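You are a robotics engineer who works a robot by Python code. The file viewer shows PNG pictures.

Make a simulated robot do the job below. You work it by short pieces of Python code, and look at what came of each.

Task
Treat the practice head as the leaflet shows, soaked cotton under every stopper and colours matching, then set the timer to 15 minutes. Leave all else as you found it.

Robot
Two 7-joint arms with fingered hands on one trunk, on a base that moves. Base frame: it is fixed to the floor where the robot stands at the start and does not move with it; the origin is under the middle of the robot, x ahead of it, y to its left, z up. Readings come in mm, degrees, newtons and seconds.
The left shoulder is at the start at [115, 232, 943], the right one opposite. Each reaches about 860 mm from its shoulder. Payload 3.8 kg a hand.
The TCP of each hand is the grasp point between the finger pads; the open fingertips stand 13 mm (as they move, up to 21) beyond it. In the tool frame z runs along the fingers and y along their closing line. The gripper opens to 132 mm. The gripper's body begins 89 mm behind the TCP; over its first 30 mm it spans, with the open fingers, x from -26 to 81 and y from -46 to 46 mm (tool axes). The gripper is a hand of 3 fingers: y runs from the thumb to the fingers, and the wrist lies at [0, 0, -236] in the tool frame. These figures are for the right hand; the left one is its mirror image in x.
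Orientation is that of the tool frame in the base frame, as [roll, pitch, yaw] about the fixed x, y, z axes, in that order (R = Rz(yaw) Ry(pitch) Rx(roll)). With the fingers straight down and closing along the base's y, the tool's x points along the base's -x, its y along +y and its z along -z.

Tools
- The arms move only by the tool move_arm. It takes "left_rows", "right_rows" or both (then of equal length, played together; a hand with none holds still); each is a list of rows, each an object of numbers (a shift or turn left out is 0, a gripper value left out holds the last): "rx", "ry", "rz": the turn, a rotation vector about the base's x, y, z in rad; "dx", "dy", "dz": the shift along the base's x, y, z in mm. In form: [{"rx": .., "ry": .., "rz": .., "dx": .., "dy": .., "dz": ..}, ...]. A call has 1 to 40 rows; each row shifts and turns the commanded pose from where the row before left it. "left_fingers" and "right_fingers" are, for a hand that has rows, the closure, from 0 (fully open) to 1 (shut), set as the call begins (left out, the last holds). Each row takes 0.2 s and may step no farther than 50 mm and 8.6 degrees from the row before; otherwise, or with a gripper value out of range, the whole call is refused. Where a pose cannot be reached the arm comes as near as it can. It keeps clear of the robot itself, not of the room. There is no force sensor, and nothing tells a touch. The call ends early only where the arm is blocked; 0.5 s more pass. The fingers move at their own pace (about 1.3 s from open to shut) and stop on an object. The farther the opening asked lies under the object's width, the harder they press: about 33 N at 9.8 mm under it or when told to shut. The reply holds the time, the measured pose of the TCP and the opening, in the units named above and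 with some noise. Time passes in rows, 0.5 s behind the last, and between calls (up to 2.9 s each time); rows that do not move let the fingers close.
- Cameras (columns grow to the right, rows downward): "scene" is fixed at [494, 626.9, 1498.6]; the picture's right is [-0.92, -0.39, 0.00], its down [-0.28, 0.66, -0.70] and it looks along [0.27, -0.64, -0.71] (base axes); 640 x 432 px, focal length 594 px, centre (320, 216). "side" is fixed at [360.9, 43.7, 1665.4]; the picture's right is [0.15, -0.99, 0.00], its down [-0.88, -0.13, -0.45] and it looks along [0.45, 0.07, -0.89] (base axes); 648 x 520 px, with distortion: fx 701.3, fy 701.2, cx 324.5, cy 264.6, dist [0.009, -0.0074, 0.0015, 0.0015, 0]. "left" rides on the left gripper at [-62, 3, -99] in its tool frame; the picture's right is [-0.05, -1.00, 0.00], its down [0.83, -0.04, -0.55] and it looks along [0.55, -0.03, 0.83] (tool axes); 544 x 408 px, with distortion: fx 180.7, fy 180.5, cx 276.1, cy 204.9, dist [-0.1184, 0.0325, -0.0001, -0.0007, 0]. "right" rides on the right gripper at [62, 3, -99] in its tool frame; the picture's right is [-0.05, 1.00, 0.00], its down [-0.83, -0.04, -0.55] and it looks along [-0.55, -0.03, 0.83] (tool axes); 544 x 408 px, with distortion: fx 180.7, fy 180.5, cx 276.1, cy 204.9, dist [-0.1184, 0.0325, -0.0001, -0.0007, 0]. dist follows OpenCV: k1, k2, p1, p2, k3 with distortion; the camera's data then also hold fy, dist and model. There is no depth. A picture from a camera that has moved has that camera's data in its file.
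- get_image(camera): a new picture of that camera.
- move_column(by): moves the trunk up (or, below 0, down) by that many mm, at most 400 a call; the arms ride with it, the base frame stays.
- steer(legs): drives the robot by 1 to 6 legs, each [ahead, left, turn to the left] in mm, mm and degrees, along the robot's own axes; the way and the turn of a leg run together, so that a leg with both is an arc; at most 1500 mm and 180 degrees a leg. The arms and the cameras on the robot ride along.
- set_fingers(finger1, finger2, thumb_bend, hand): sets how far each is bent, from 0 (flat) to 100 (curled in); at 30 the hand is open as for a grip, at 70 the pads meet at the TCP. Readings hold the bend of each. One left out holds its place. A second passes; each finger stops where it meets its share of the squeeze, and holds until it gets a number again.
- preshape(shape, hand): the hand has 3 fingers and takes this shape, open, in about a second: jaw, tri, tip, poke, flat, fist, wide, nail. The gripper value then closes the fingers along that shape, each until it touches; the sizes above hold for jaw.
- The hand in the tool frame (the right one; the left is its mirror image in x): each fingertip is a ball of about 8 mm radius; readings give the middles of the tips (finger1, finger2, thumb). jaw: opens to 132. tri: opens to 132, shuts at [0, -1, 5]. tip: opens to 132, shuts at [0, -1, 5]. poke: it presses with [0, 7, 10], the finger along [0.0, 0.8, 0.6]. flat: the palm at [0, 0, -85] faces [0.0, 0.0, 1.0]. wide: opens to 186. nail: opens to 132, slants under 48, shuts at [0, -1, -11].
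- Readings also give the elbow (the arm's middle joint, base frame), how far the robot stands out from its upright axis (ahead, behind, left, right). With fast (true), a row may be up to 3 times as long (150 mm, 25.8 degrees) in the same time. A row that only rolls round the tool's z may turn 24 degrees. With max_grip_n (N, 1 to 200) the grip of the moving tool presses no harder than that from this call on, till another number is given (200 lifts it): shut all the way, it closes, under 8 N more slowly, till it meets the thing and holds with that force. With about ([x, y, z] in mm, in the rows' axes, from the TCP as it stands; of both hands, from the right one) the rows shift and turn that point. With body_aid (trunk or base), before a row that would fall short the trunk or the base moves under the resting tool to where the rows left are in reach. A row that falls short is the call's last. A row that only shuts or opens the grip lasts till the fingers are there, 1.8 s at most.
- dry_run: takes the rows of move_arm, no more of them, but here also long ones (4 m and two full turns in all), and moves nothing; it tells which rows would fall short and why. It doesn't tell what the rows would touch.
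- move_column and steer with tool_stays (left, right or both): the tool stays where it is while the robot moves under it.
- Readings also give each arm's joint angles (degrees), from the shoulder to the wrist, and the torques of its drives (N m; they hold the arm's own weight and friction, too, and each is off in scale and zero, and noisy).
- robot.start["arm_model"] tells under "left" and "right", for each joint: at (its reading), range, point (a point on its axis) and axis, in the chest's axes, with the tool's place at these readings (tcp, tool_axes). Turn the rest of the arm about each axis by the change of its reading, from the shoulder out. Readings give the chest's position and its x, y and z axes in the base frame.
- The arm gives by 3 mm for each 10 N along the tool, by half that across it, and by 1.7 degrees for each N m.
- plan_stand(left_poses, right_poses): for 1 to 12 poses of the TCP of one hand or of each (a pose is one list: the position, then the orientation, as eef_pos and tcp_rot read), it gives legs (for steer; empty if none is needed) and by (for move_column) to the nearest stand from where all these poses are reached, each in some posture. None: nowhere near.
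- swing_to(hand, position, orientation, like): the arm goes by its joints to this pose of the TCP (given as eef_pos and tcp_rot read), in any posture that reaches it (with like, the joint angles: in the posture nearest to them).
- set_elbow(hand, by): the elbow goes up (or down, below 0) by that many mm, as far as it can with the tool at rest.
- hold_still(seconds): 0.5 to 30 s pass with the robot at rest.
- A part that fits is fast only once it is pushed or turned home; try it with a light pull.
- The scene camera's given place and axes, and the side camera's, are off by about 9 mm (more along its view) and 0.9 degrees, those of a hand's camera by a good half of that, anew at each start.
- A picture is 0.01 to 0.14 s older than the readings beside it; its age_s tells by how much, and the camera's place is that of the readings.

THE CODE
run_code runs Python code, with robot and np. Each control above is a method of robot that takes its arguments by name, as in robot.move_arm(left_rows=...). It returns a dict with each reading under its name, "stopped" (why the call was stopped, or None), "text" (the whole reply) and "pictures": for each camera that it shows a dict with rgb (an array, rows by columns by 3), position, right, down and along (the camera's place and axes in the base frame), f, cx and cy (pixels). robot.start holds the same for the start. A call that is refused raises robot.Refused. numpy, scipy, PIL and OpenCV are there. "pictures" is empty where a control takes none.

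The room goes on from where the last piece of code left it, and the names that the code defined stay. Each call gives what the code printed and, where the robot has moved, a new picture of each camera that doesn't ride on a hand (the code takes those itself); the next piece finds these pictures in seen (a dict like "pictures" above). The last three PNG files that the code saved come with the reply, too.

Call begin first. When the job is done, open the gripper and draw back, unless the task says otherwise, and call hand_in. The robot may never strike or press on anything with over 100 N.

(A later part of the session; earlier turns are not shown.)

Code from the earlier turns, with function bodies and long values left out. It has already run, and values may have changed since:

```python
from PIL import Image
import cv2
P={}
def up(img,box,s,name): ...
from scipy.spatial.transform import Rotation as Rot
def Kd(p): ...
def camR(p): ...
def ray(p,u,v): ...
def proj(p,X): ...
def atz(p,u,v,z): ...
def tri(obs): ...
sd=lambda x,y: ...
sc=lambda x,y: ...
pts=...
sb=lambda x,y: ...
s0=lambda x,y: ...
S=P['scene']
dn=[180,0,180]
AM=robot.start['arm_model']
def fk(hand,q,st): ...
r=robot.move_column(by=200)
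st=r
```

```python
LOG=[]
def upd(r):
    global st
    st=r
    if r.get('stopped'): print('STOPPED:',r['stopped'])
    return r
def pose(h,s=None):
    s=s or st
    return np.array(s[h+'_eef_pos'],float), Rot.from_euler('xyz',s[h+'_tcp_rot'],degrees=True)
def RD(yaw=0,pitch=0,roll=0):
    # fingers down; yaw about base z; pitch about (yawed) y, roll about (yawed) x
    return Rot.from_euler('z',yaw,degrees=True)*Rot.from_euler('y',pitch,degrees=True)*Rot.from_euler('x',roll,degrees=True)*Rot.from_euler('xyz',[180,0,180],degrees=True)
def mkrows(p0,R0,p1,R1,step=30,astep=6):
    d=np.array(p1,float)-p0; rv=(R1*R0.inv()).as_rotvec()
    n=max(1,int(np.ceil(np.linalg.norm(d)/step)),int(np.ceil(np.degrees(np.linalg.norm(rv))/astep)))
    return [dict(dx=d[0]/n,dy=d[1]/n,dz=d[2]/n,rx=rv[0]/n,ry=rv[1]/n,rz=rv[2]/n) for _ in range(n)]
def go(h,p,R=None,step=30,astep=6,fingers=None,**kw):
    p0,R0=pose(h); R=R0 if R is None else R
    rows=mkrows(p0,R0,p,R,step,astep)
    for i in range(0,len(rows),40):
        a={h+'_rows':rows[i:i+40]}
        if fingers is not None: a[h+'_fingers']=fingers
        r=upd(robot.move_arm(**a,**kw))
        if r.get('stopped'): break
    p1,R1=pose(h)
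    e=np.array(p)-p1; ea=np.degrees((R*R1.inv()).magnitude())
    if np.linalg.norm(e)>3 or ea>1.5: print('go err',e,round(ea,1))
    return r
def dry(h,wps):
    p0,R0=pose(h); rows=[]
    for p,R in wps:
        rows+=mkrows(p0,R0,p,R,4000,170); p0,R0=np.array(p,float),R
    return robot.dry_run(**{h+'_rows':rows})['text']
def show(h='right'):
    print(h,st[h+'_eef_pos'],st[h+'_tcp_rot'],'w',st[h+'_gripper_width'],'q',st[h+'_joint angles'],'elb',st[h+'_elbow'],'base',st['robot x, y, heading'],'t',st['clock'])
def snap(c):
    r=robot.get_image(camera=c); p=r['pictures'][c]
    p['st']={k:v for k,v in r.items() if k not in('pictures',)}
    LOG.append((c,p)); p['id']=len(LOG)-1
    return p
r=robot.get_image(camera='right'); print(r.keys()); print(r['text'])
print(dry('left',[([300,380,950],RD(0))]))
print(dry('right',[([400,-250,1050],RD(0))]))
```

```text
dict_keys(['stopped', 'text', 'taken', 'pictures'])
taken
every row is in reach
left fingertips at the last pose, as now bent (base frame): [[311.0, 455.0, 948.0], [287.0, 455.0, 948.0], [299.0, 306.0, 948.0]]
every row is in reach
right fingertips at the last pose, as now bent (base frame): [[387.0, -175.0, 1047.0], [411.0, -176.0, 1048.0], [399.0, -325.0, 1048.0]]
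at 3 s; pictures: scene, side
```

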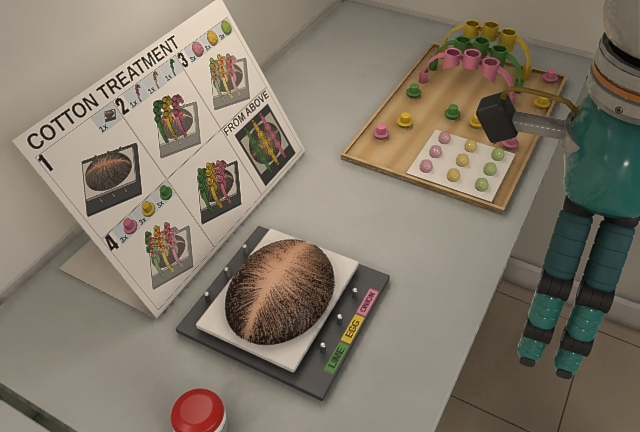

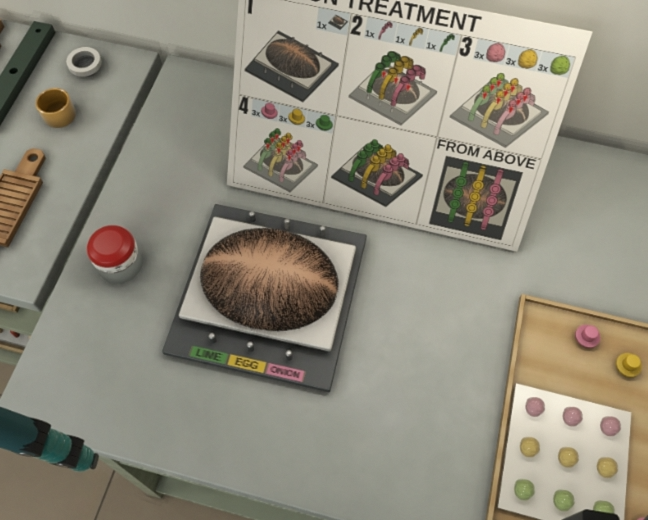

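```python
def snap(c):
    r=robot.get_image(camera=c); p=r['pictures'][c]
    p['st']={k:v for k,v in st.items() if k not in('pictures','text')}
    LOG.append((c,p)); p['id']=len(LOG)-1
    return p
go('left',[230,400,960],RD(0)); show('left')
go('right',[380,-250,1060],RD(0)); show()
upd(robot.steer(legs=[[180,0,0]])); show(); print(st['stands out'])
ims=[]
for shp in ['tri','tip','nail','jaw']:
    upd(robot.preshape(shape=shp,hand='right')); print(shp,st['right_bend'],st['right_fingertips'],st['right_gripper_width'])
    for f in (0.5,0.7,0.8):
        upd(robot.move_arm(right_rows=[{}],right_fingers=f)); print('  ',f,st['right_bend'],st['right_fingertips'],st['right_gripper_width'])
    ims.append(snap('right')['rgb'])
Image.fromarray(np.vstack([np.hstack(ims[:2]),np.hstack(ims[2:])])).save('a.png')
```

```text
go err [-6.7  1.  -7.1] 0.2
left [236.7, 399.0, 967.1] [179.9, 0.1, -179.9] w 131.9 q [59.3, 146.3, -52.4, 143.8, -58.6, 57.8, -70.6] elb [-17.3, 461.3, 1348.5] base [-0.0, 0.5, 0.1] t 6.4
right [381.8, -249.0, 1059.4] [-180.0, 0.0, 180.0] w 131.9 q [119.8, 89.2, -73.6, 122.8, 116.1, -95.9, -27.9] elb [219.9, -498.5, 1252.0] base [-0.0, 0.5, 0.1] t 8.6
right [555.6, -249.0, 1060.2] [-179.9, 0.0, 180.0] w 131.9 q [119.8, 89.2, -73.6, 122.9, 116.0, -95.9, -27.8] elb [395.0, -499.0, 1252.1] base [178.5, 0.8, -0.0] t 10.6
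[430.0, 280.0, 535.0, 567.0]
tri [30.0, 30.0, 30.0] [[12.1, 73.7, 4.4], [-11.7, 73.7, 4.9], [0.2, -74.9, 4.2]] 131.9
   0.5 [50.0, 50.0, 50.0] [[11.8, 40.9, 6.1], [-12.3, 41.3, 6.3], [0.0, -42.0, 3.6]] 65.5
   0.7 [58.0, 58.0, 58.0] [[12.5, 26.4, 4.8], [-11.8, 26.5, 5.0], [-0.6, -29.4, 3.9]] 39.3
   0.8 [62.0, 62.0, 62.0] [[12.6, 21.0, 5.7], [-11.6, 21.5, 4.8], [0.5, -21.8, 4.0]] 25.9
tip [31.0, 31.0, 32.0] [[11.7, 73.2, 5.8], [-11.8, 72.5, 6.2], [-0.3, -74.0, 5.4]] 131.1
   0.5 [50.0, 50.0, 51.0] [[12.3, 40.1, 5.5], [-11.7, 39.6, 6.1], [0.5, -40.9, 4.9]] 65.0
   0.7 [59.0, 59.0, 58.0] [[12.2, 27.6, 4.7], [-12.4, 27.4, 4.5], [0.8, -26.6, 2.8]] 39.0
   0.8 [63.0, 63.0, 63.0] [[12.1, 20.3, 5.0], [-12.4, 20.5, 5.0], [-0.3, -20.0, 3.7]] 24.9
nail [31.0, 31.0, 32.0] [[11.8, 72.5, 5.4], [-12.9, 72.9, 6.0], [-0.5, -73.0, 4.8]] 131.4
   0.5 [55.0, 55.0, 51.0] [[11.8, 34.7, 0.8], [-11.8, 34.7, 1.4], [0.0, -34.8, 2.0]] 67.3
   0.7 [63.0, 63.0, 45.0] [[12.0, 27.5, -10.4], [-11.8, 26.3, -11.4], [0.9, -28.9, -12.0]] 36.7
   0.8 [68.0, 68.0, 51.0] [[11.4, 20.4, -11.5], [-12.3, 20.6, -11.1], [-0.3, -21.6, -11.4]] 25.7
jaw [32.0, 32.0, 33.0] [[11.6, 70.6, 6.6], [-11.9, 71.4, 5.3], [0.6, -74.8, 4.4]] 123.7
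   0.5 [50.0, 50.0, 50.0] [[11.8, 40.7, 5.0], [-12.5, 40.6, 5.7], [0.3, -42.4, 4.1]] 65.6
   0.7 [58.0, 58.0, 57.0] [[11.7, 27.5, 5.2], [-11.7, 27.3, 4.9], [0.1, -29.6, 4.3]] 40.4
   0.8 [63.0, 63.0, 63.0] [[11.1, 19.9, 5.0], [-12.6, 19.0, 5.1], [0.1, -20.5, 3.3]] 24.3
at 32 s; pictures: scene, side, a.png
```

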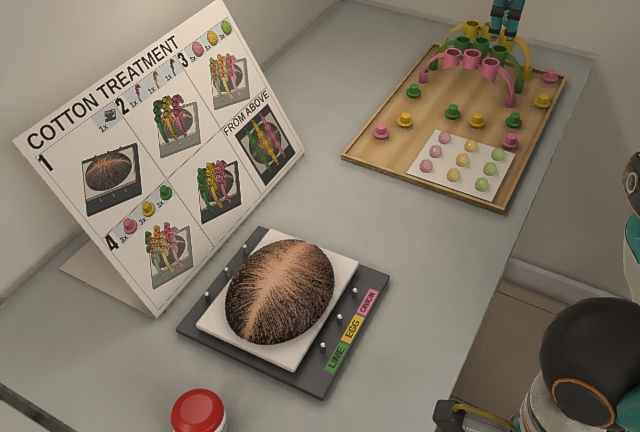

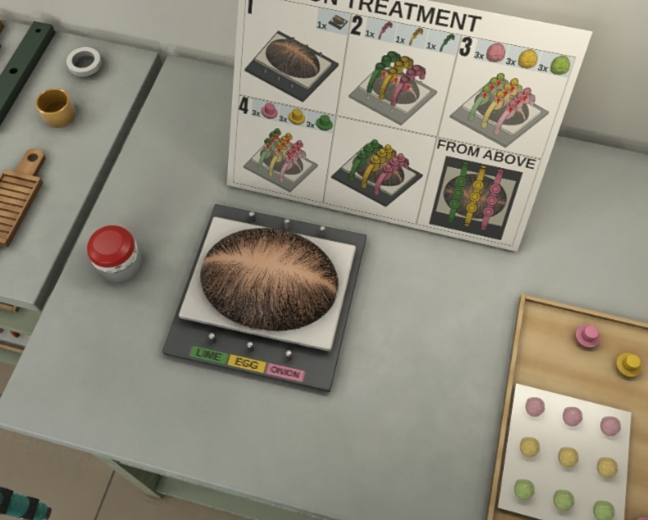

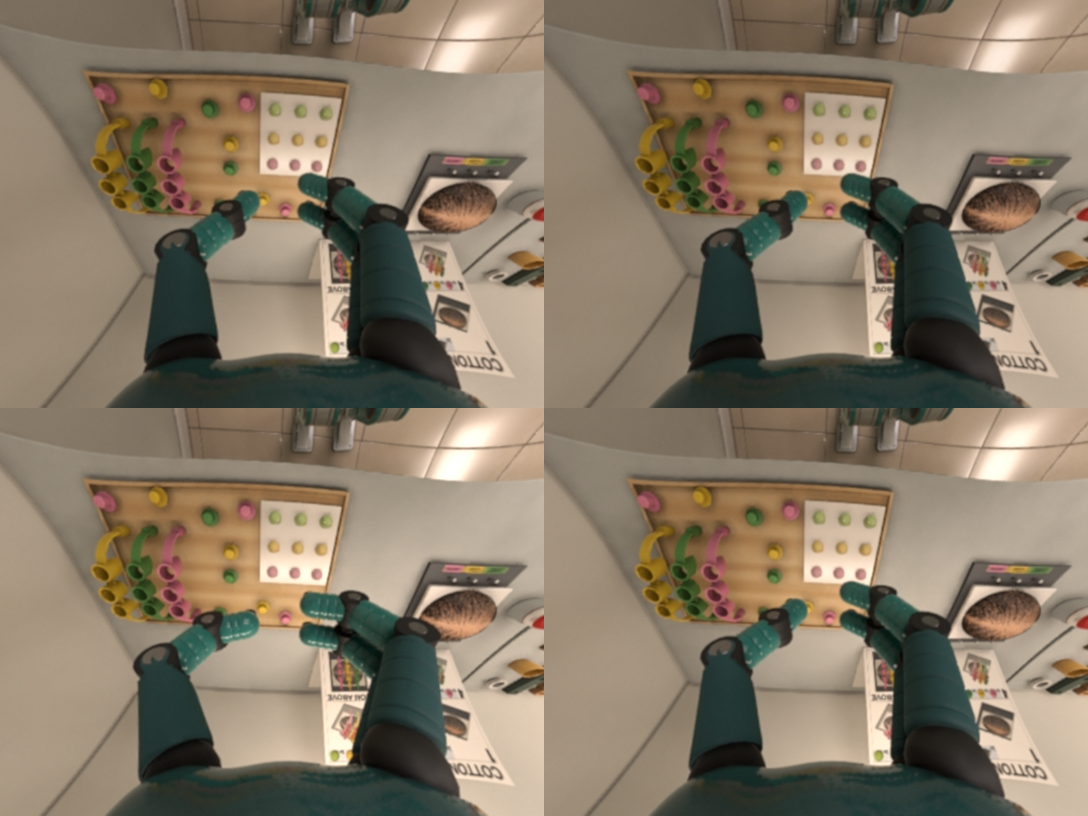

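```python
go('left',[420,430,940],RD(0)); show('left')
upd(robot.set_elbow(hand='left',by=-250)); show('left')
upd(robot.set_elbow(hand='right',by=-80)); show()
upd(robot.move_arm(right_rows=[{}],right_fingers=0.0))
np.set_printoptions(precision=2,suppress=True,linewidth=150)
for i in range(5):
    upd(robot.hold_still(seconds=0.5)); p=snap('right'); t,R=pose('right')
    print(t,st['right_tcp_rot'],p['position'],R.inv().apply(p['position']-t),R.inv().apply(p['along'])*100, st['robot x, y, heading'])
print(st['stands out'])
```

```text
left [420.4, 429.9, 940.6] [-180.0, 0.1, -179.8] w 131.9 q [60.2, 142.3, -60.9, 140.1, -65.1, 55.8, -72.8] elb [169.3, 479.4, 1331.9] base [178.7, 0.8, -0.0] t 32.5
left [420.6, 429.8, 940.8] [179.9, 0.1, -179.8] w 131.9 q [156.9, 146.4, -123.7, 140.1, -88.6, 107.6, -61.7] elb [156.0, 536.4, 1086.3] base [178.7, 0.8, -0.0] t 35.6
right [557.3, -250.0, 1060.3] [-179.9, 0.0, 180.0] w 25.3 q [89.0, 78.5, -33.4, 121.7, 110.6, -112.7, -20.4] elb [437.5, -490.3, 1170.8] base [178.7, 0.8, -0.0] t 37.3
[ 557.5 -250.1 1060.3] [-179.9, 0.0, 180.0] [ 494.  -245.9 1160.3] [  63.5     4.03 -100.01] [-55.62  -2.73  83.05] [178.7, 0.8, -0.0]
[ 557.5 -250.1 1060.3] [-179.9, 0.0, 180.0] [ 494.  -245.9 1160.3] [  63.5     4.03 -100.01] [-55.62  -2.73  83.05] [178.7, 0.8, -0.0]
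[ 557.5 -250.1 1060.3] [-179.9, 0.0, 180.0] [ 494.  -245.9 1160.3] [  63.5     4.03 -100.01] [-55.62  -2.73  83.06] [178.7, 0.8, -0.0]
[ 557.5 -250.1 1060.3] [-179.9, 0.0, 180.0] [ 494.  -245.9 1160.3] [  63.5     4.03 -100.01] [-55.62  -2.73  83.06] [178.7, 0.8, -0.0]
[ 557.5 -250.1 1060.3] [-179.9, 0.0, 180.0] [ 494.  -245.9 1160.3] [  63.5     4.03 -100.01] [-55.62  -2.73  83.05] [178.7, 0.8, -0.0]
[428.0, 280.0, 606.0, 565.0]
at 41 s; pictures: scene, side
```

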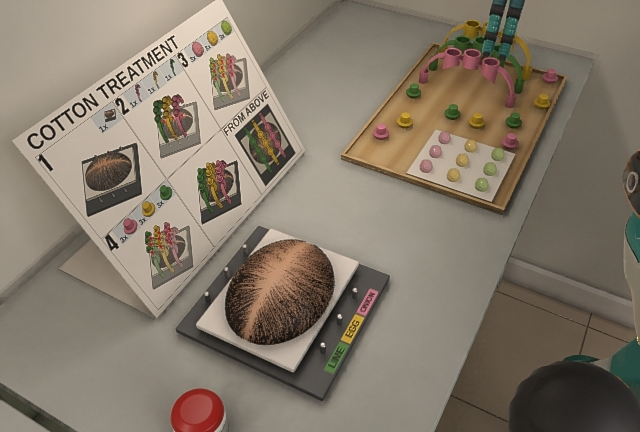

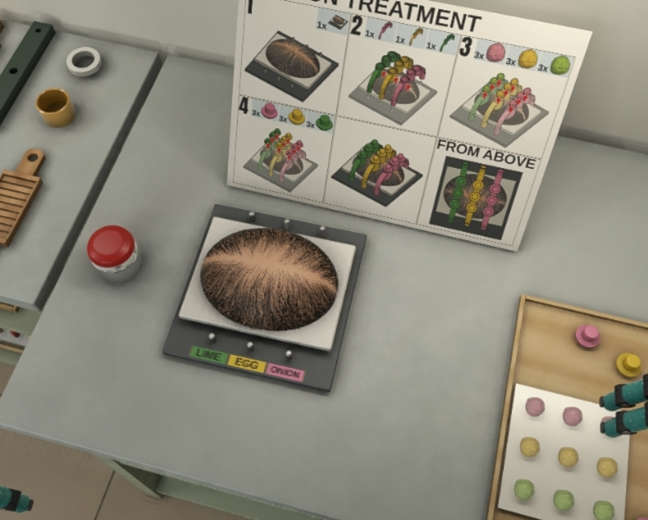

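```python
CAL=[]
def calshot(p,R,c='right'):
    t=dry(c,[(p,R)])
    if 'every row is in reach' not in t: print('skip',p,t[:200]); return
    go(c,p,R); upd(robot.hold_still(seconds=0.5)); q=snap(c); CAL.append(q); show(c); return q
for p,R in [([600,-220,980],RD(0)),([620,-215,900],RD(0)),([600,-200,910],RD(35)),([590,-170,910],RD(75)),([580,-160,950],RD(110)),([600,-200,960],RD(40,0,15)),([620,-240,920],RD(-35)),([590,-240,930],RD(-60)),([640,-200,930],RD(0,-20)),([610,-190,930],RD(0,0,20)),([600,-240,930],RD(0,12,-15))]:
    calshot(p,R)
def sheet(ps,name,cols=3,s=1):
    ims=[p['rgb'] if isinstance(p,dict) else p for p in ps]
    while len(ims)%cols: ims.append(np.zeros_like(ims[0]))
    im=np.vstack([np.hstack(ims[i:i+cols]) for i in range(0,len(ims),cols)])
    Image.fromarray(im).resize((int(im.shape[1]*s),int(im.shape[0]*s)),Image.BICUBIC).save(name)
sheet(CAL,'a.png')
```

```text
right [598.9, -220.1, 979.7] [-179.9, 0.0, 180.0] w 130.8 q [91.2, 74.5, -51.0, 119.2, 99.8, -100.4, -22.8] elb [459.9, -477.6, 1158.7] base [178.7, 0.8, -0.0] t 42.8
go err [-1.6 -0.9 -3.2] 0.1
right [621.7, -214.0, 902.9] [-179.9, 0.0, 180.0] w 130.8 q [84.0, 69.8, -55.6, 115.9, 89.2, -94.1, -25.3] elb [470.6, -470.3, 1116.3] base [178.7, 0.8, -0.0] t 44.4
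right [600.5, -199.7, 907.7] [179.6, 0.1, -145.0] w 130.8 q [84.5, 69.9, -55.8, 120.8, 90.3, -94.1, -55.4] elb [470.1, -469.0, 1122.2] base [178.7, 0.8, -0.0] t 46.4
go err [1.9 2.  1.9] 0.4
right [588.1, -172.0, 908.1] [-179.9, -0.3, -105.2] w 130.8 q [86.2, 65.3, -56.3, 122.3, 89.4, -96.0, -89.3] elb [485.2, -452.2, 1116.4] base [178.7, 0.8, -0.0] t 48.6
right [579.2, -159.4, 951.6] [-179.9, 0.2, -69.9] w 130.8 q [90.9, 64.7, -53.8, 123.1, 95.2, -99.3, -121.2] elb [490.9, -442.7, 1135.2] base [178.7, 0.8, -0.0] t 50.8
right [599.9, -200.1, 959.8] [164.9, -0.1, -139.6] w 130.8 q [87.3, 73.6, -52.3, 110.7, 108.8, -93.7, -71.0] elb [459.9, -479.1, 1142.2] base [178.7, 0.8, -0.0] t 53.9
right [619.7, -240.2, 919.9] [179.8, 0.2, 144.7] w 130.8 q [88.7, 76.3, -61.2, 116.4, 93.5, -90.3, 6.4] elb [450.1, -486.1, 1150.1] base [178.7, 0.8, -0.0] t 57.5
right [589.1, -240.5, 929.7] [-179.9, 0.0, 120.0] w 130.8 q [88.5, 79.6, -59.7, 122.8, 95.7, -90.5, 34.5] elb [435.5, -497.3, 1161.2] base [178.7, 0.8, -0.0] t 59.4
right [640.6, -197.8, 930.4] [-179.8, 19.7, -179.9] w 130.8 q [90.4, 74.9, -62.6, 129.1, 74.5, -84.7, -13.8] elb [458.5, -480.1, 1155.4] base [178.7, 0.8, -0.0] t 62.4
go err [-2.4  2.1  0.5] 0.2
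right [612.4, -192.1, 929.5] [160.0, 0.2, 180.0] w 130.8 q [82.1, 81.0, -55.8, 118.0, 104.2, -73.7, -34.7] elb [424.9, -506.9, 1147.4] base [178.7, 0.8, -0.0] t 64.3
right [598.8, -239.7, 929.8] [-165.3, -11.7, -179.9] w 130.8 q [100.6, 66.8, -73.5, 109.9, 99.3, -104.7, -25.6] elb [495.3, -440.2, 1168.1] base [178.7, 0.8, -0.0] t 66.6
at 67 s; pictures: scene, side, a.png
```

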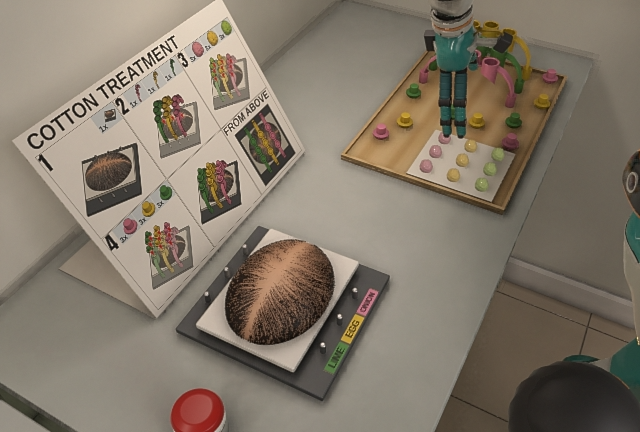

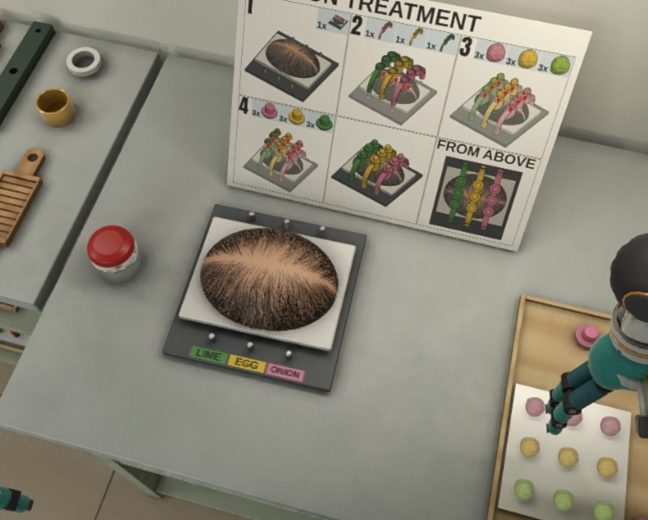

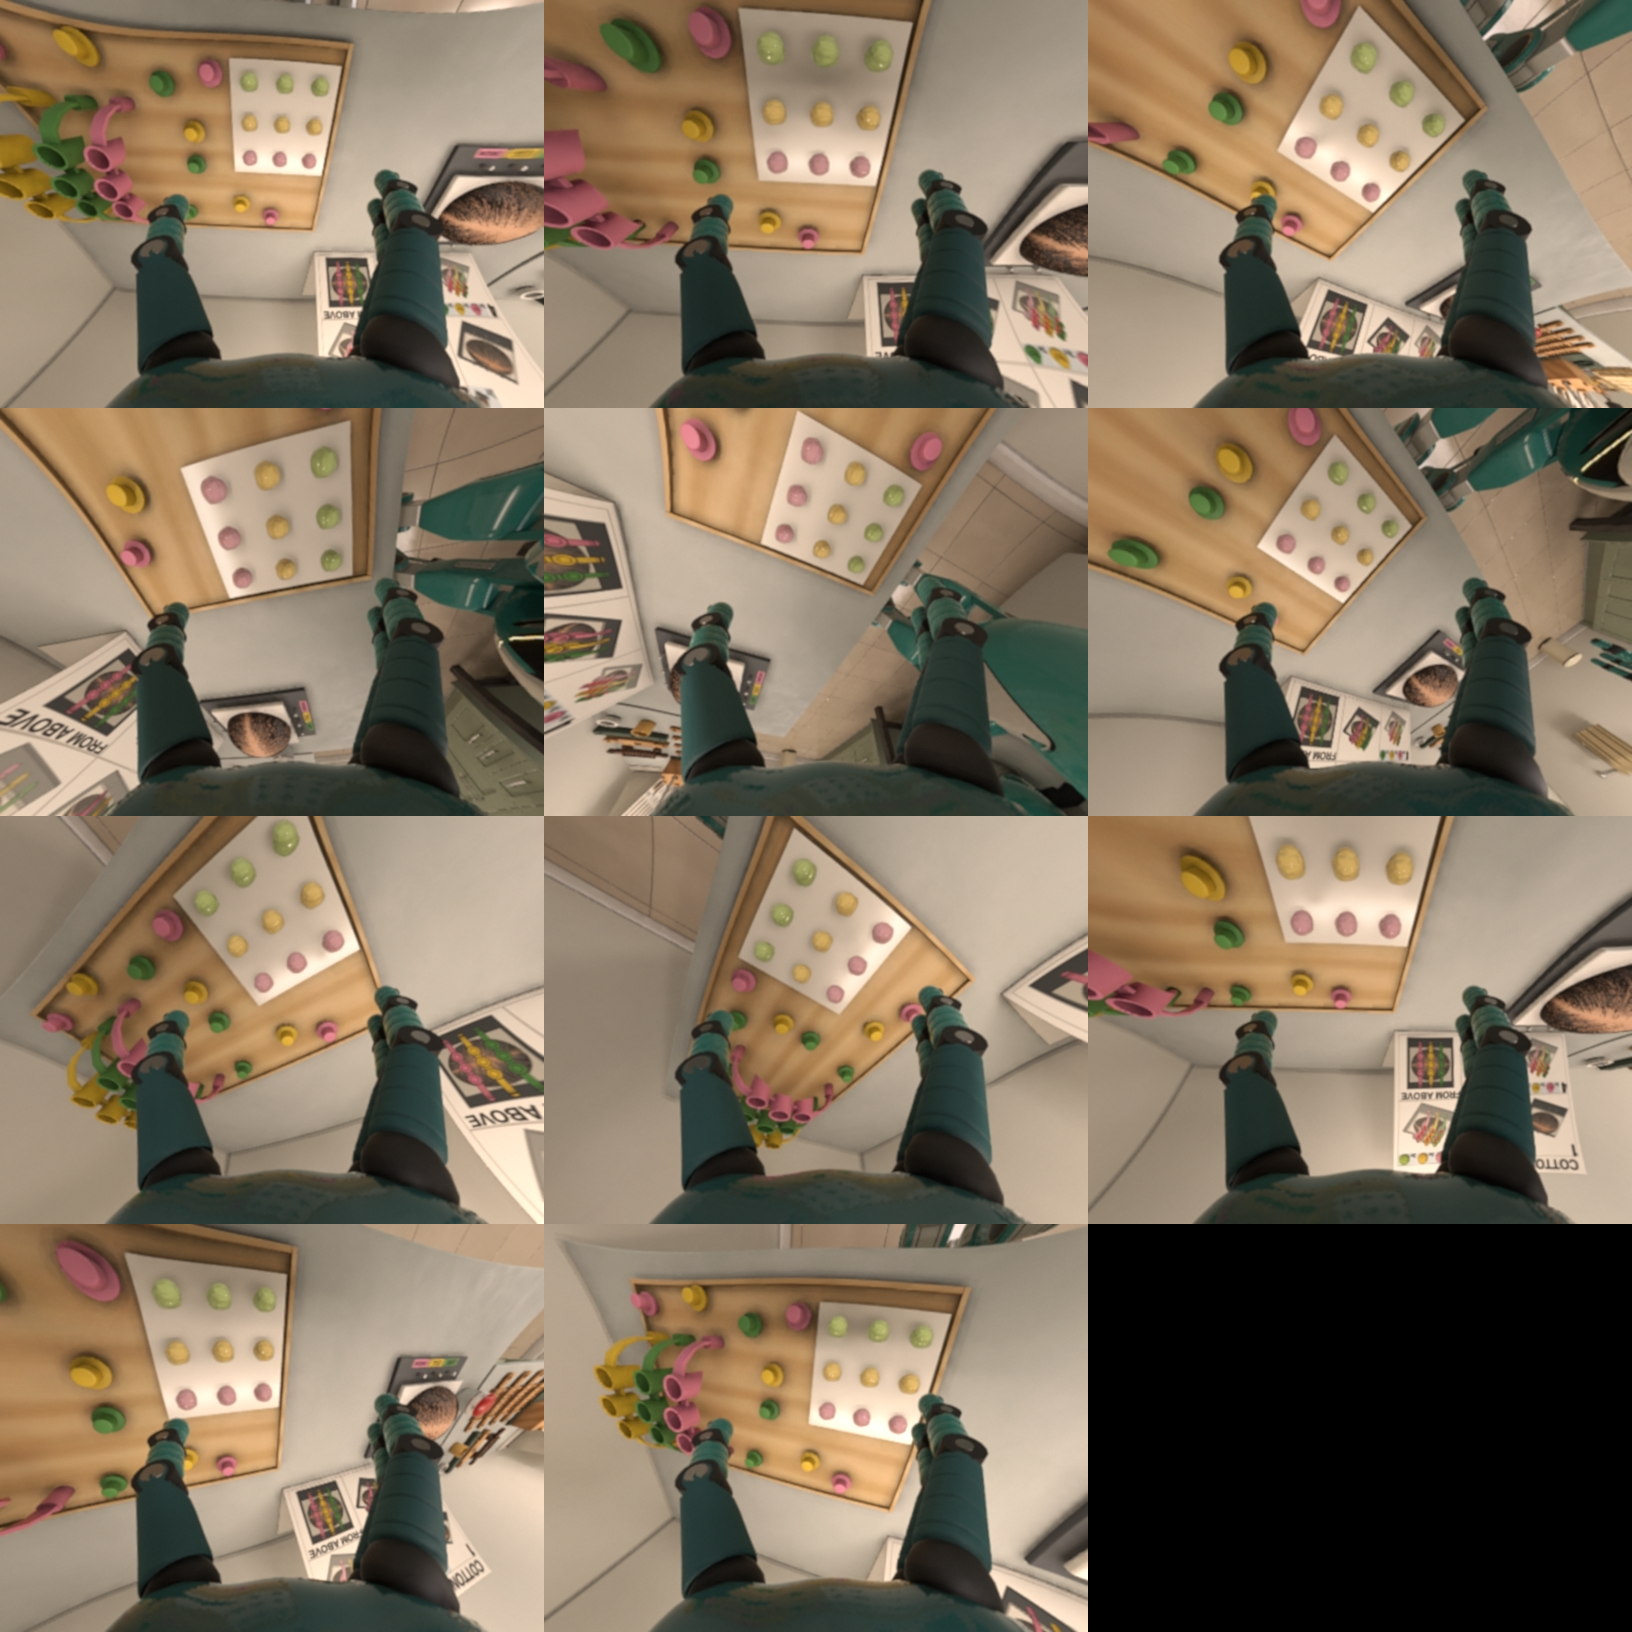

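```python
def vcam(p,X,half,n,upv=(0,0,1)):
    X=np.array(X,float);o=np.array(p['position'],float);a=X-o;D=np.linalg.norm(a);a/=D
    u=np.array(upv,float)
    if abs(a@u)>0.97: u=np.array([1.,0,0])
    r=np.cross(a,u);r/=np.linalg.norm(r);d=np.cross(a,r)
    f=n/2*D/half
    v=dict(position=o,right=r,down=d,along=a,f=f,cx=(n-1)/2,cy=(n-1)/2)
    g=(np.arange(n)-(n-1)/2)/f; gx,gy=np.meshgrid(g,g)
    dirs=a+gx[...,None]*r+gy[...,None]*d
    c=dirs.reshape(-1,3)@camR(p); K,ds=Kd(p)
    x=c[:,0]/c[:,2];y=c[:,1]/c[:,2];r2=x*x+y*y;k=1+ds[0]*r2+ds[1]*r2*r2
    xd=x*k+2*ds[2]*x*y+ds[3]*(r2+2*x*x);yd=y*k+ds[2]*(r2+2*y*y)+2*ds[3]*x*y
    mx=(K[0,0]*xd+K[0,2]).reshape(n,n).astype(np.float32);my=(K[1,1]*yd+K[1,2]).reshape(n,n).astype(np.float32)
    mx[(c[:,2]<=0.01).reshape(n,n)]=-10
    v['rgb']=cv2.remap(p['rgb'],mx,my,cv2.INTER_CUBIC)
    return v
def ballfind(p,X,it=2):
    X=np.array(X,float)
    for _ in range(it):
        v=vcam(p,X,24,96); im=cv2.GaussianBlur(v['rgb'].astype(np.float32),(0,0),1.5)
        if (v['rgb'].sum(2)==0).mean()>0.05: return None
        ch=im/(im.sum(2,keepdims=True)+1)
        yy,xx=np.mgrid[:96,:96]; rr=np.hypot(xx-47.5,yy-47.5)
        cin=np.median(ch[rr<12],0); cout=np.median(ch[(rr>34)&(rr<44)],0)
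        w=cin-cout
        if np.linalg.norm(w)<0.015: return None
        s=((ch-cout)@w)/(w@w)
        m=((s>0.5)&(rr<44)).astype(np.uint8)
        cs,_=cv2.findContours(m,cv2.RETR_EXTERNAL,cv2.CHAIN_APPROX_NONE)
        if not cs: return None
        c=max(cs,key=cv2.contourArea); M=cv2.moments(c)
        if M['m00']<300: return None
        cx,cy=M['m10']/M['m00'],M['m01']/M['m00']; rad=np.sqrt(M['m00']/np.pi)
        dev=np.std(np.hypot(c[:,0,0]-cx,c[:,0,1]-cy))
        o,r=ray(v,cx,cy); X=o+r*np.linalg.norm(X-o)
    return proj(p,X)[0],rad/2,dev/2
B0=np.array([[633.5,-175.4,817],[629.2,-221.4,817],[624.2,-266.8,817],[583.5,-170,817],[579,-215.5,817],[574.3,-261,817],[533,-165,817],[528.7,-210,817],[524.5,-254.2,817]])
OBS=[]
for i,p in enumerate(CAL):
    s=''
    for j,X in enumerate(B0):
        r=ballfind(p,X,3)
        if r is None: s+=' --'; continue
        s+=' %.1f/%.1f'%(r[1],r[2])
        if r[2]<0.9 and 10<r[1]<15: OBS.append((i,j,r[0]))
    print(i,s)
from scipy.optimize import least_squares
def corr(p,x):
    R=camR(p); U,_,Vt=np.linalg.svd(R); R=U@Vt
    q=dict(p); q['position']=np.array(p['position'])+R@x[:3]; R2=R@Rot.from_rotvec(x[3:6]).as_matrix()
    q['right'],q['down'],q['along']=R2.T
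    return q
def res(x):
    cs=[corr(p,x[:6]) for p in CAL]; X=x[6:].reshape(-1,3)
    return np.concatenate([proj(cs[i],X[j])[0]-uv for i,j,uv in OBS])
x0=np.r_[np.zeros(6),B0.ravel()]
print(np.std(res(x0)))
sol=least_squares(res,x0,loss='soft_l1',f_scale=0.4,x_scale=np.r_[1,1,1,.005,.005,.005,np.ones(27)])
print(sol.x[:3],np.degrees(sol.x[3:6]),np.std(sol.fun)); print(sol.x[6:].reshape(-1,3))
e=sol.fun.reshape(-1,2); ii=np.array([o[0] for o in OBS])
for i,p in enumerate(CAL):
    t,R=pose('right',p['st']); print(i,e[ii==i].mean(0),e[ii==i].std(0),R.inv().apply(p['position']-t))
```

```text
0  10.6/0.4 10.6/0.4 10.5/0.4 10.3/0.3 10.4/0.3 10.4/0.4 10.3/0.3 10.3/0.4 10.5/0.4
1  10.5/0.4 10.5/0.5 10.7/0.5 10.7/0.3 10.7/0.3 10.9/0.4 10.6/0.4 10.8/0.4 10.9/0.4
2  10.4/0.4 10.5/0.4 10.6/0.5 10.4/0.3 10.6/0.3 10.8/0.4 10.3/0.3 10.5/0.4 10.7/0.4
3  10.3/0.3 -- 15.4/5.5 10.2/0.3 10.5/0.3 -- 10.3/0.3 10.4/0.3 10.6/0.4
4  10.4/0.3 10.6/0.3 -- 10.3/0.4 10.3/0.4 10.5/0.4 10.1/0.3 10.3/0.3 10.5/0.3
5  10.1/0.3 10.4/0.3 10.5/0.3 10.2/0.3 10.4/0.3 10.5/0.4 10.1/0.3 10.3/0.3 10.4/0.4
6  10.4/0.3 10.4/0.3 10.5/0.4 10.6/0.3 10.6/0.3 10.7/0.4 -- 10.7/0.3 10.7/0.3
7  10.5/0.3 10.4/0.4 10.6/0.4 10.6/0.3 10.6/0.3 10.6/0.3 10.6/0.3 10.6/0.4 10.6/0.3
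8  10.7/0.4 10.8/0.4 10.9/0.4 10.8/0.3 10.9/0.4 11.1/0.4 -- -- --
9  10.5/0.4 10.7/0.5 10.7/0.5 10.5/0.3 10.7/0.3 10.8/0.4 10.6/0.4 10.8/0.4 10.9/0.4
10  10.8/0.4 10.9/0.4 10.7/0.4 10.4/0.3 10.5/0.3 10.6/0.3 10.5/0.4 10.6/0.4 10.8/0.3
3.267312223397835
[-5.03 -1.61 -5.44] [-0.14  0.96  0.37] 0.537812682094608
[[ 629.14 -172.11  823.38]
 [ 624.4  -216.06  823.21]
 [ 619.5  -259.79  823.56]
 [ 580.05 -166.77  822.98]
 [ 575.48 -210.81  822.73]
 [ 570.85 -254.75  822.92]
 [ 530.81 -161.29  822.61]
 [ 526.42 -205.58  822.89]
 [ 521.81 -249.62  822.11]]
0 [0.24 0.37] [0.12 0.08] [ 62.5    3.53 -99.71]
1 [-0.14  1.4 ] [0.11 0.18] [ 64.3    4.53 -98.61]
2 [ 0.09 -0.09] [0.05 0.06] [ 64.07   4.66 -99.48]
3 [ 0.82 -0.75] [0.23 0.35] [ 61.45   2.86 -99.18]
4 [0.06 0.23] [0.21 0.09] [ 61.8    3.72 -98.12]
5 [-0.1  -0.19] [0.07 0.11] [ 60.48   5.02 -99.32]
6 [ 0.21 -0.5 ] [0.2  0.41] [ 62.47   4.27 -98.6 ]
7 [-0.08 -1.11] [0.15 0.52] [ 62.2    4.1  -99.21]
8 [-0.26  0.06] [0.2  0.19] [ 62.65   2.42 -99.13]
9 [-0.12  0.32] [0.21 0.31] [  64.86    5.17 -100.74]
10 [-0.3   0.01] [0.21 0.16] [ 63.61   3.53 -99.54]
at 67 s; pictures: none, as the robot has not moved
```

```python
def orth(R):
    U,_,Vt=np.linalg.svd(R); return U@Vt
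# nominal mount from data
Ms=[];ts=[]
for p in CAL:
    t,R=pose('right',p['st']); Ms.append(R.inv()*Rot.from_matrix(orth(camR(p)))); ts.append(R.inv().apply(p['position']-t))
Mn=Rot.concatenate(Ms).mean(); tn=np.mean(ts,0); print(tn,np.std(ts,0),Mn.as_matrix().T*100,np.degrees(np.array([(m*Mn.inv()).as_rotvec() for m in Ms])).std(0))
def mix(p,w,wr):
    t,R=pose('right',p['st']); q=dict(p)
    q['position']=(1-w)*np.array(p['position'])+w*(t+R.apply(tn))
    Ra=Rot.from_matrix(orth(camR(p))); Rb=R*Mn
    Rm=(Rot.from_rotvec((Rb*Ra.inv()).as_rotvec()*wr)*Ra).as_matrix()
    q['right'],q['down'],q['along']=Rm.T
    return q
for w,wr in [(0,0),(0.5,0.5),(1,1),(1,0),(0,1),(0.75,0.5)]:
    CM=[mix(p,w,wr) for p in CAL]
    def res(x):
        cs=[corr(p,x[:6]) for p in CM]; X=x[6:].reshape(-1,3)
        return np.concatenate([proj(cs[i],X[j])[0]-uv for i,j,uv in OBS])
    s=least_squares(res,sol.x,x_scale=np.r_[1,1,1,.005,.005,.005,np.ones(27)])
    print(w,wr,s.x[:3],np.degrees(s.x[3:6]),np.std(s.fun),s.x[6:9],s.x[-3:])
```

```text
[ 62.76   3.98 -99.24] [1.26 0.83 0.65] [[ -5.2   99.86   0.03]
 [-83.03  -4.31 -55.56]
 [-55.48  -2.92  83.14]] [0.08 0.07 0.09]
0 0 [-4.87 -0.89 -5.28] [0.07 0.92 0.35] 0.5245935354008189 [ 629.14 -172.09  823.06] [ 521.72 -249.67  822.26]
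0.5 0.5 [-5.12 -3.26 -5.62] [-0.56  0.98  0.25] 0.4249492580421079 [ 629.22 -172.25  822.8 ] [ 522.44 -249.84  823.36]
1 1 [-5.23 -5.68 -6.18] [-1.18  0.97  0.15] 0.6526143472909159 [ 629.58 -172.25  821.63] [ 522.75 -250.24  823.16]
1 0 [-4.96 -7.28 -5.96] [-1.5   0.93  0.15] 0.6712284832783083 [ 629.73 -171.9   820.39] [ 522.54 -250.07  821.63]
0 1 [-5.13  0.71 -5.47] [0.39 0.96 0.36] 0.5341568286888625 [ 628.98 -172.43  824.31] [ 521.88 -249.87  823.62]
0.75 0.5 [-5.12 -4.86 -5.82] [-0.95  0.97  0.2 ] 0.512334599991429 [ 629.4  -172.18  822.02] [ 522.6  -249.97  823.05]
at 67 s; pictures: none, as the robot has not moved
```

```python
n0=len(CAL)
for p,R in [([620,-280,940],RD(-90)),([620,-340,890],RD(-95,-15)),([620,-350,940],RD(-95,-5)),([630,-430,960],RD(-95)),([630,-440,960],RD(-50)),([625,-445,960],RD(-5))]:
    calshot(p,R); print(st['stands out'])
sheet(CAL[n0:],'a.png',2,1.5)
```

```text
right [618.6, -279.0, 938.6] [-179.7, -0.4, 89.9] w 130.8 q [99.3, 84.9, -73.8, 115.7, 99.9, -84.9, 53.4] elb [417.1, -501.8, 1194.3] base [178.7, 0.8, -0.0] t 70.7
[526.0, 280.0, 606.0, 574.0]
right [621.0, -339.5, 889.3] [-180.0, 15.3, 85.2] w 130.8 q [96.1, 82.0, -79.8, 114.7, 86.0, -90.8, 59.8] elb [430.0, -496.7, 1179.2] base [178.7, 0.8, -0.0] t 72.1
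[529.0, 280.0, 606.0, 570.0]
right [619.7, -350.8, 940.8] [179.8, 4.9, 84.7] w 130.8 q [97.1, 91.1, -73.9, 113.3, 97.0, -87.7, 50.1] elb [392.2, -517.6, 1202.0] base [178.7, 0.8, -0.0] t 73.6
[529.0, 280.0, 606.0, 592.0]
right [630.1, -430.1, 960.1] [179.9, -0.1, 85.2] w 130.8 q [93.7, 98.7, -71.9, 102.0, 103.0, -86.0, 30.6] elb [349.8, -532.8, 1212.5] base [178.7, 0.8, -0.0] t 75.2
[539.0, 280.0, 606.0, 605.0]
right [629.4, -438.9, 960.6] [-179.7, 0.0, 130.0] w 130.8 q [90.8, 98.8, -68.9, 100.6, 102.7, -87.2, -15.8] elb [347.0, -533.7, 1209.6] base [178.7, 0.8, -0.0] t 77.6
[531.0, 280.0, 606.0, 605.0]
right [626.2, -446.3, 959.4] [-179.8, 0.1, 175.0] w 130.8 q [90.0, 100.0, -69.2, 101.1, 102.9, -85.9, -61.5] elb [341.6, -536.5, 1211.4] base [178.7, 0.8, -0.0] t 80.2
[498.0, 280.0, 606.0, 607.0]
at 80 s; pictures: scene, side, a.png
```

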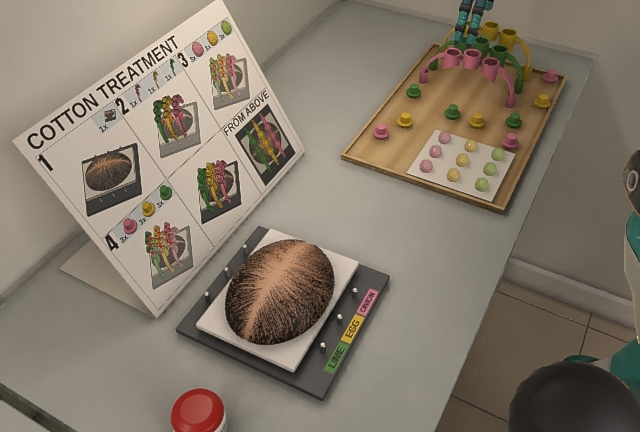

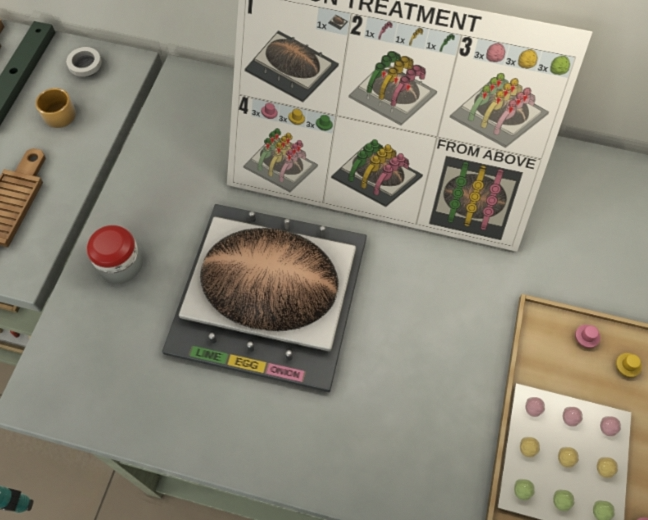

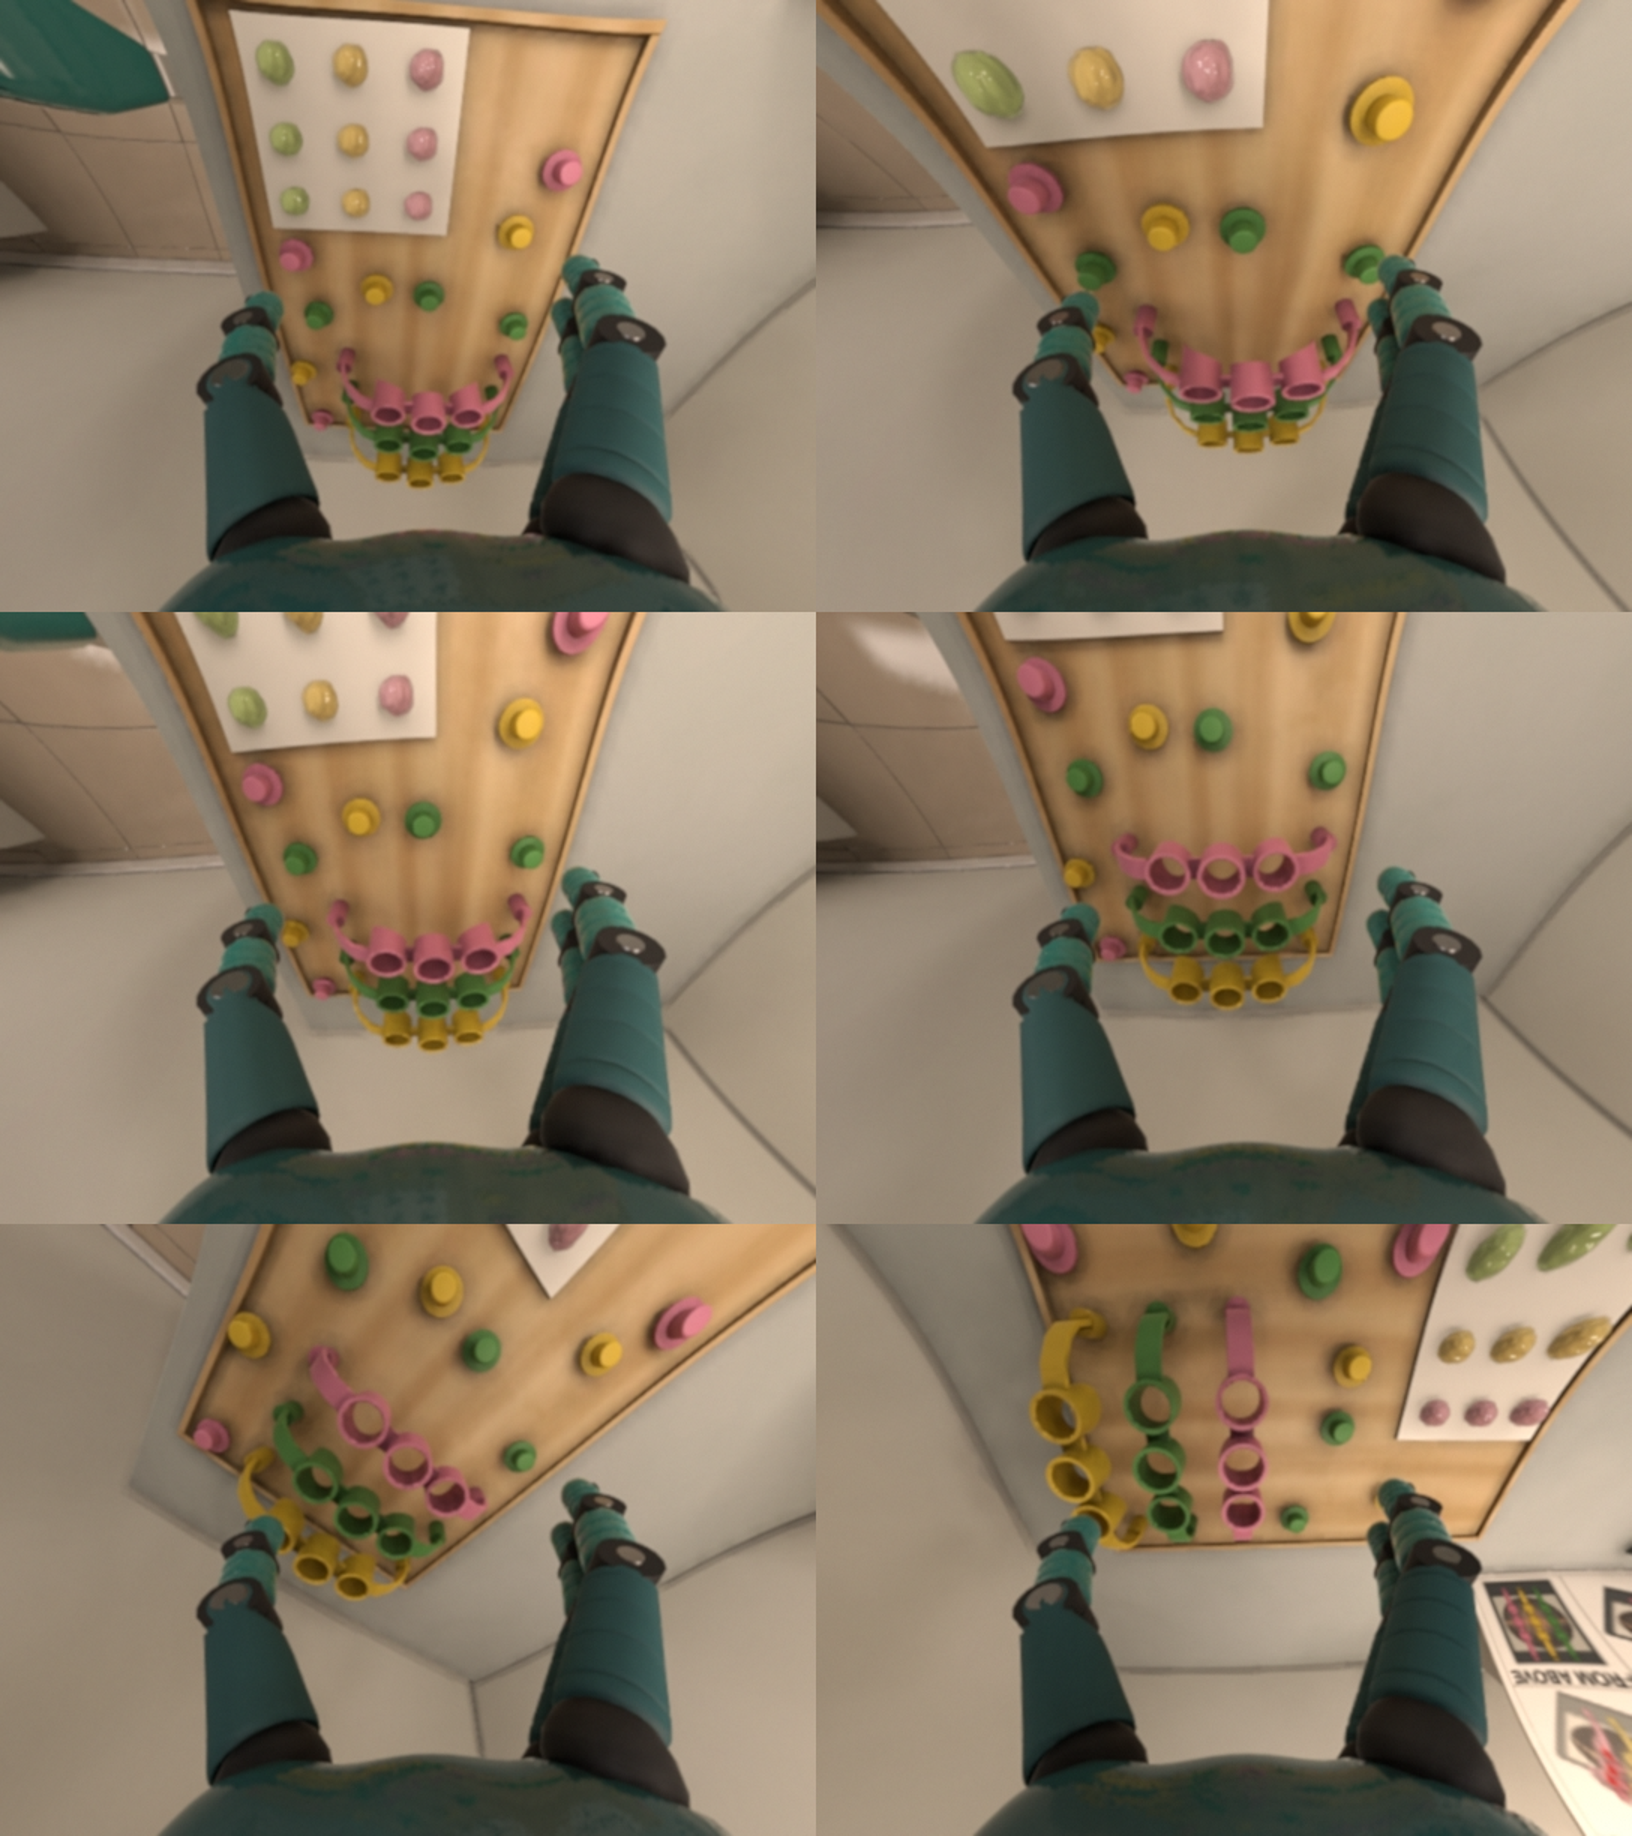

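```python
XC=np.r_[-5.12,-3.26,-5.62,np.radians([-0.56,0.98,0.25])]
def C(p): return corr(mix(p,.5,.5),XC)
vs=[vcam(C(CAL[i]),[620,-450,860],120,800) for i in (12,14)]
sheet(vs,'a.png',2)
vs=[vcam(C(CAL[i]),[620,-470,870],130,800) for i in (1,16)]
sheet(vs,'b.png',2)
```

```text
at 80 s; pictures: a.png, b.png
```

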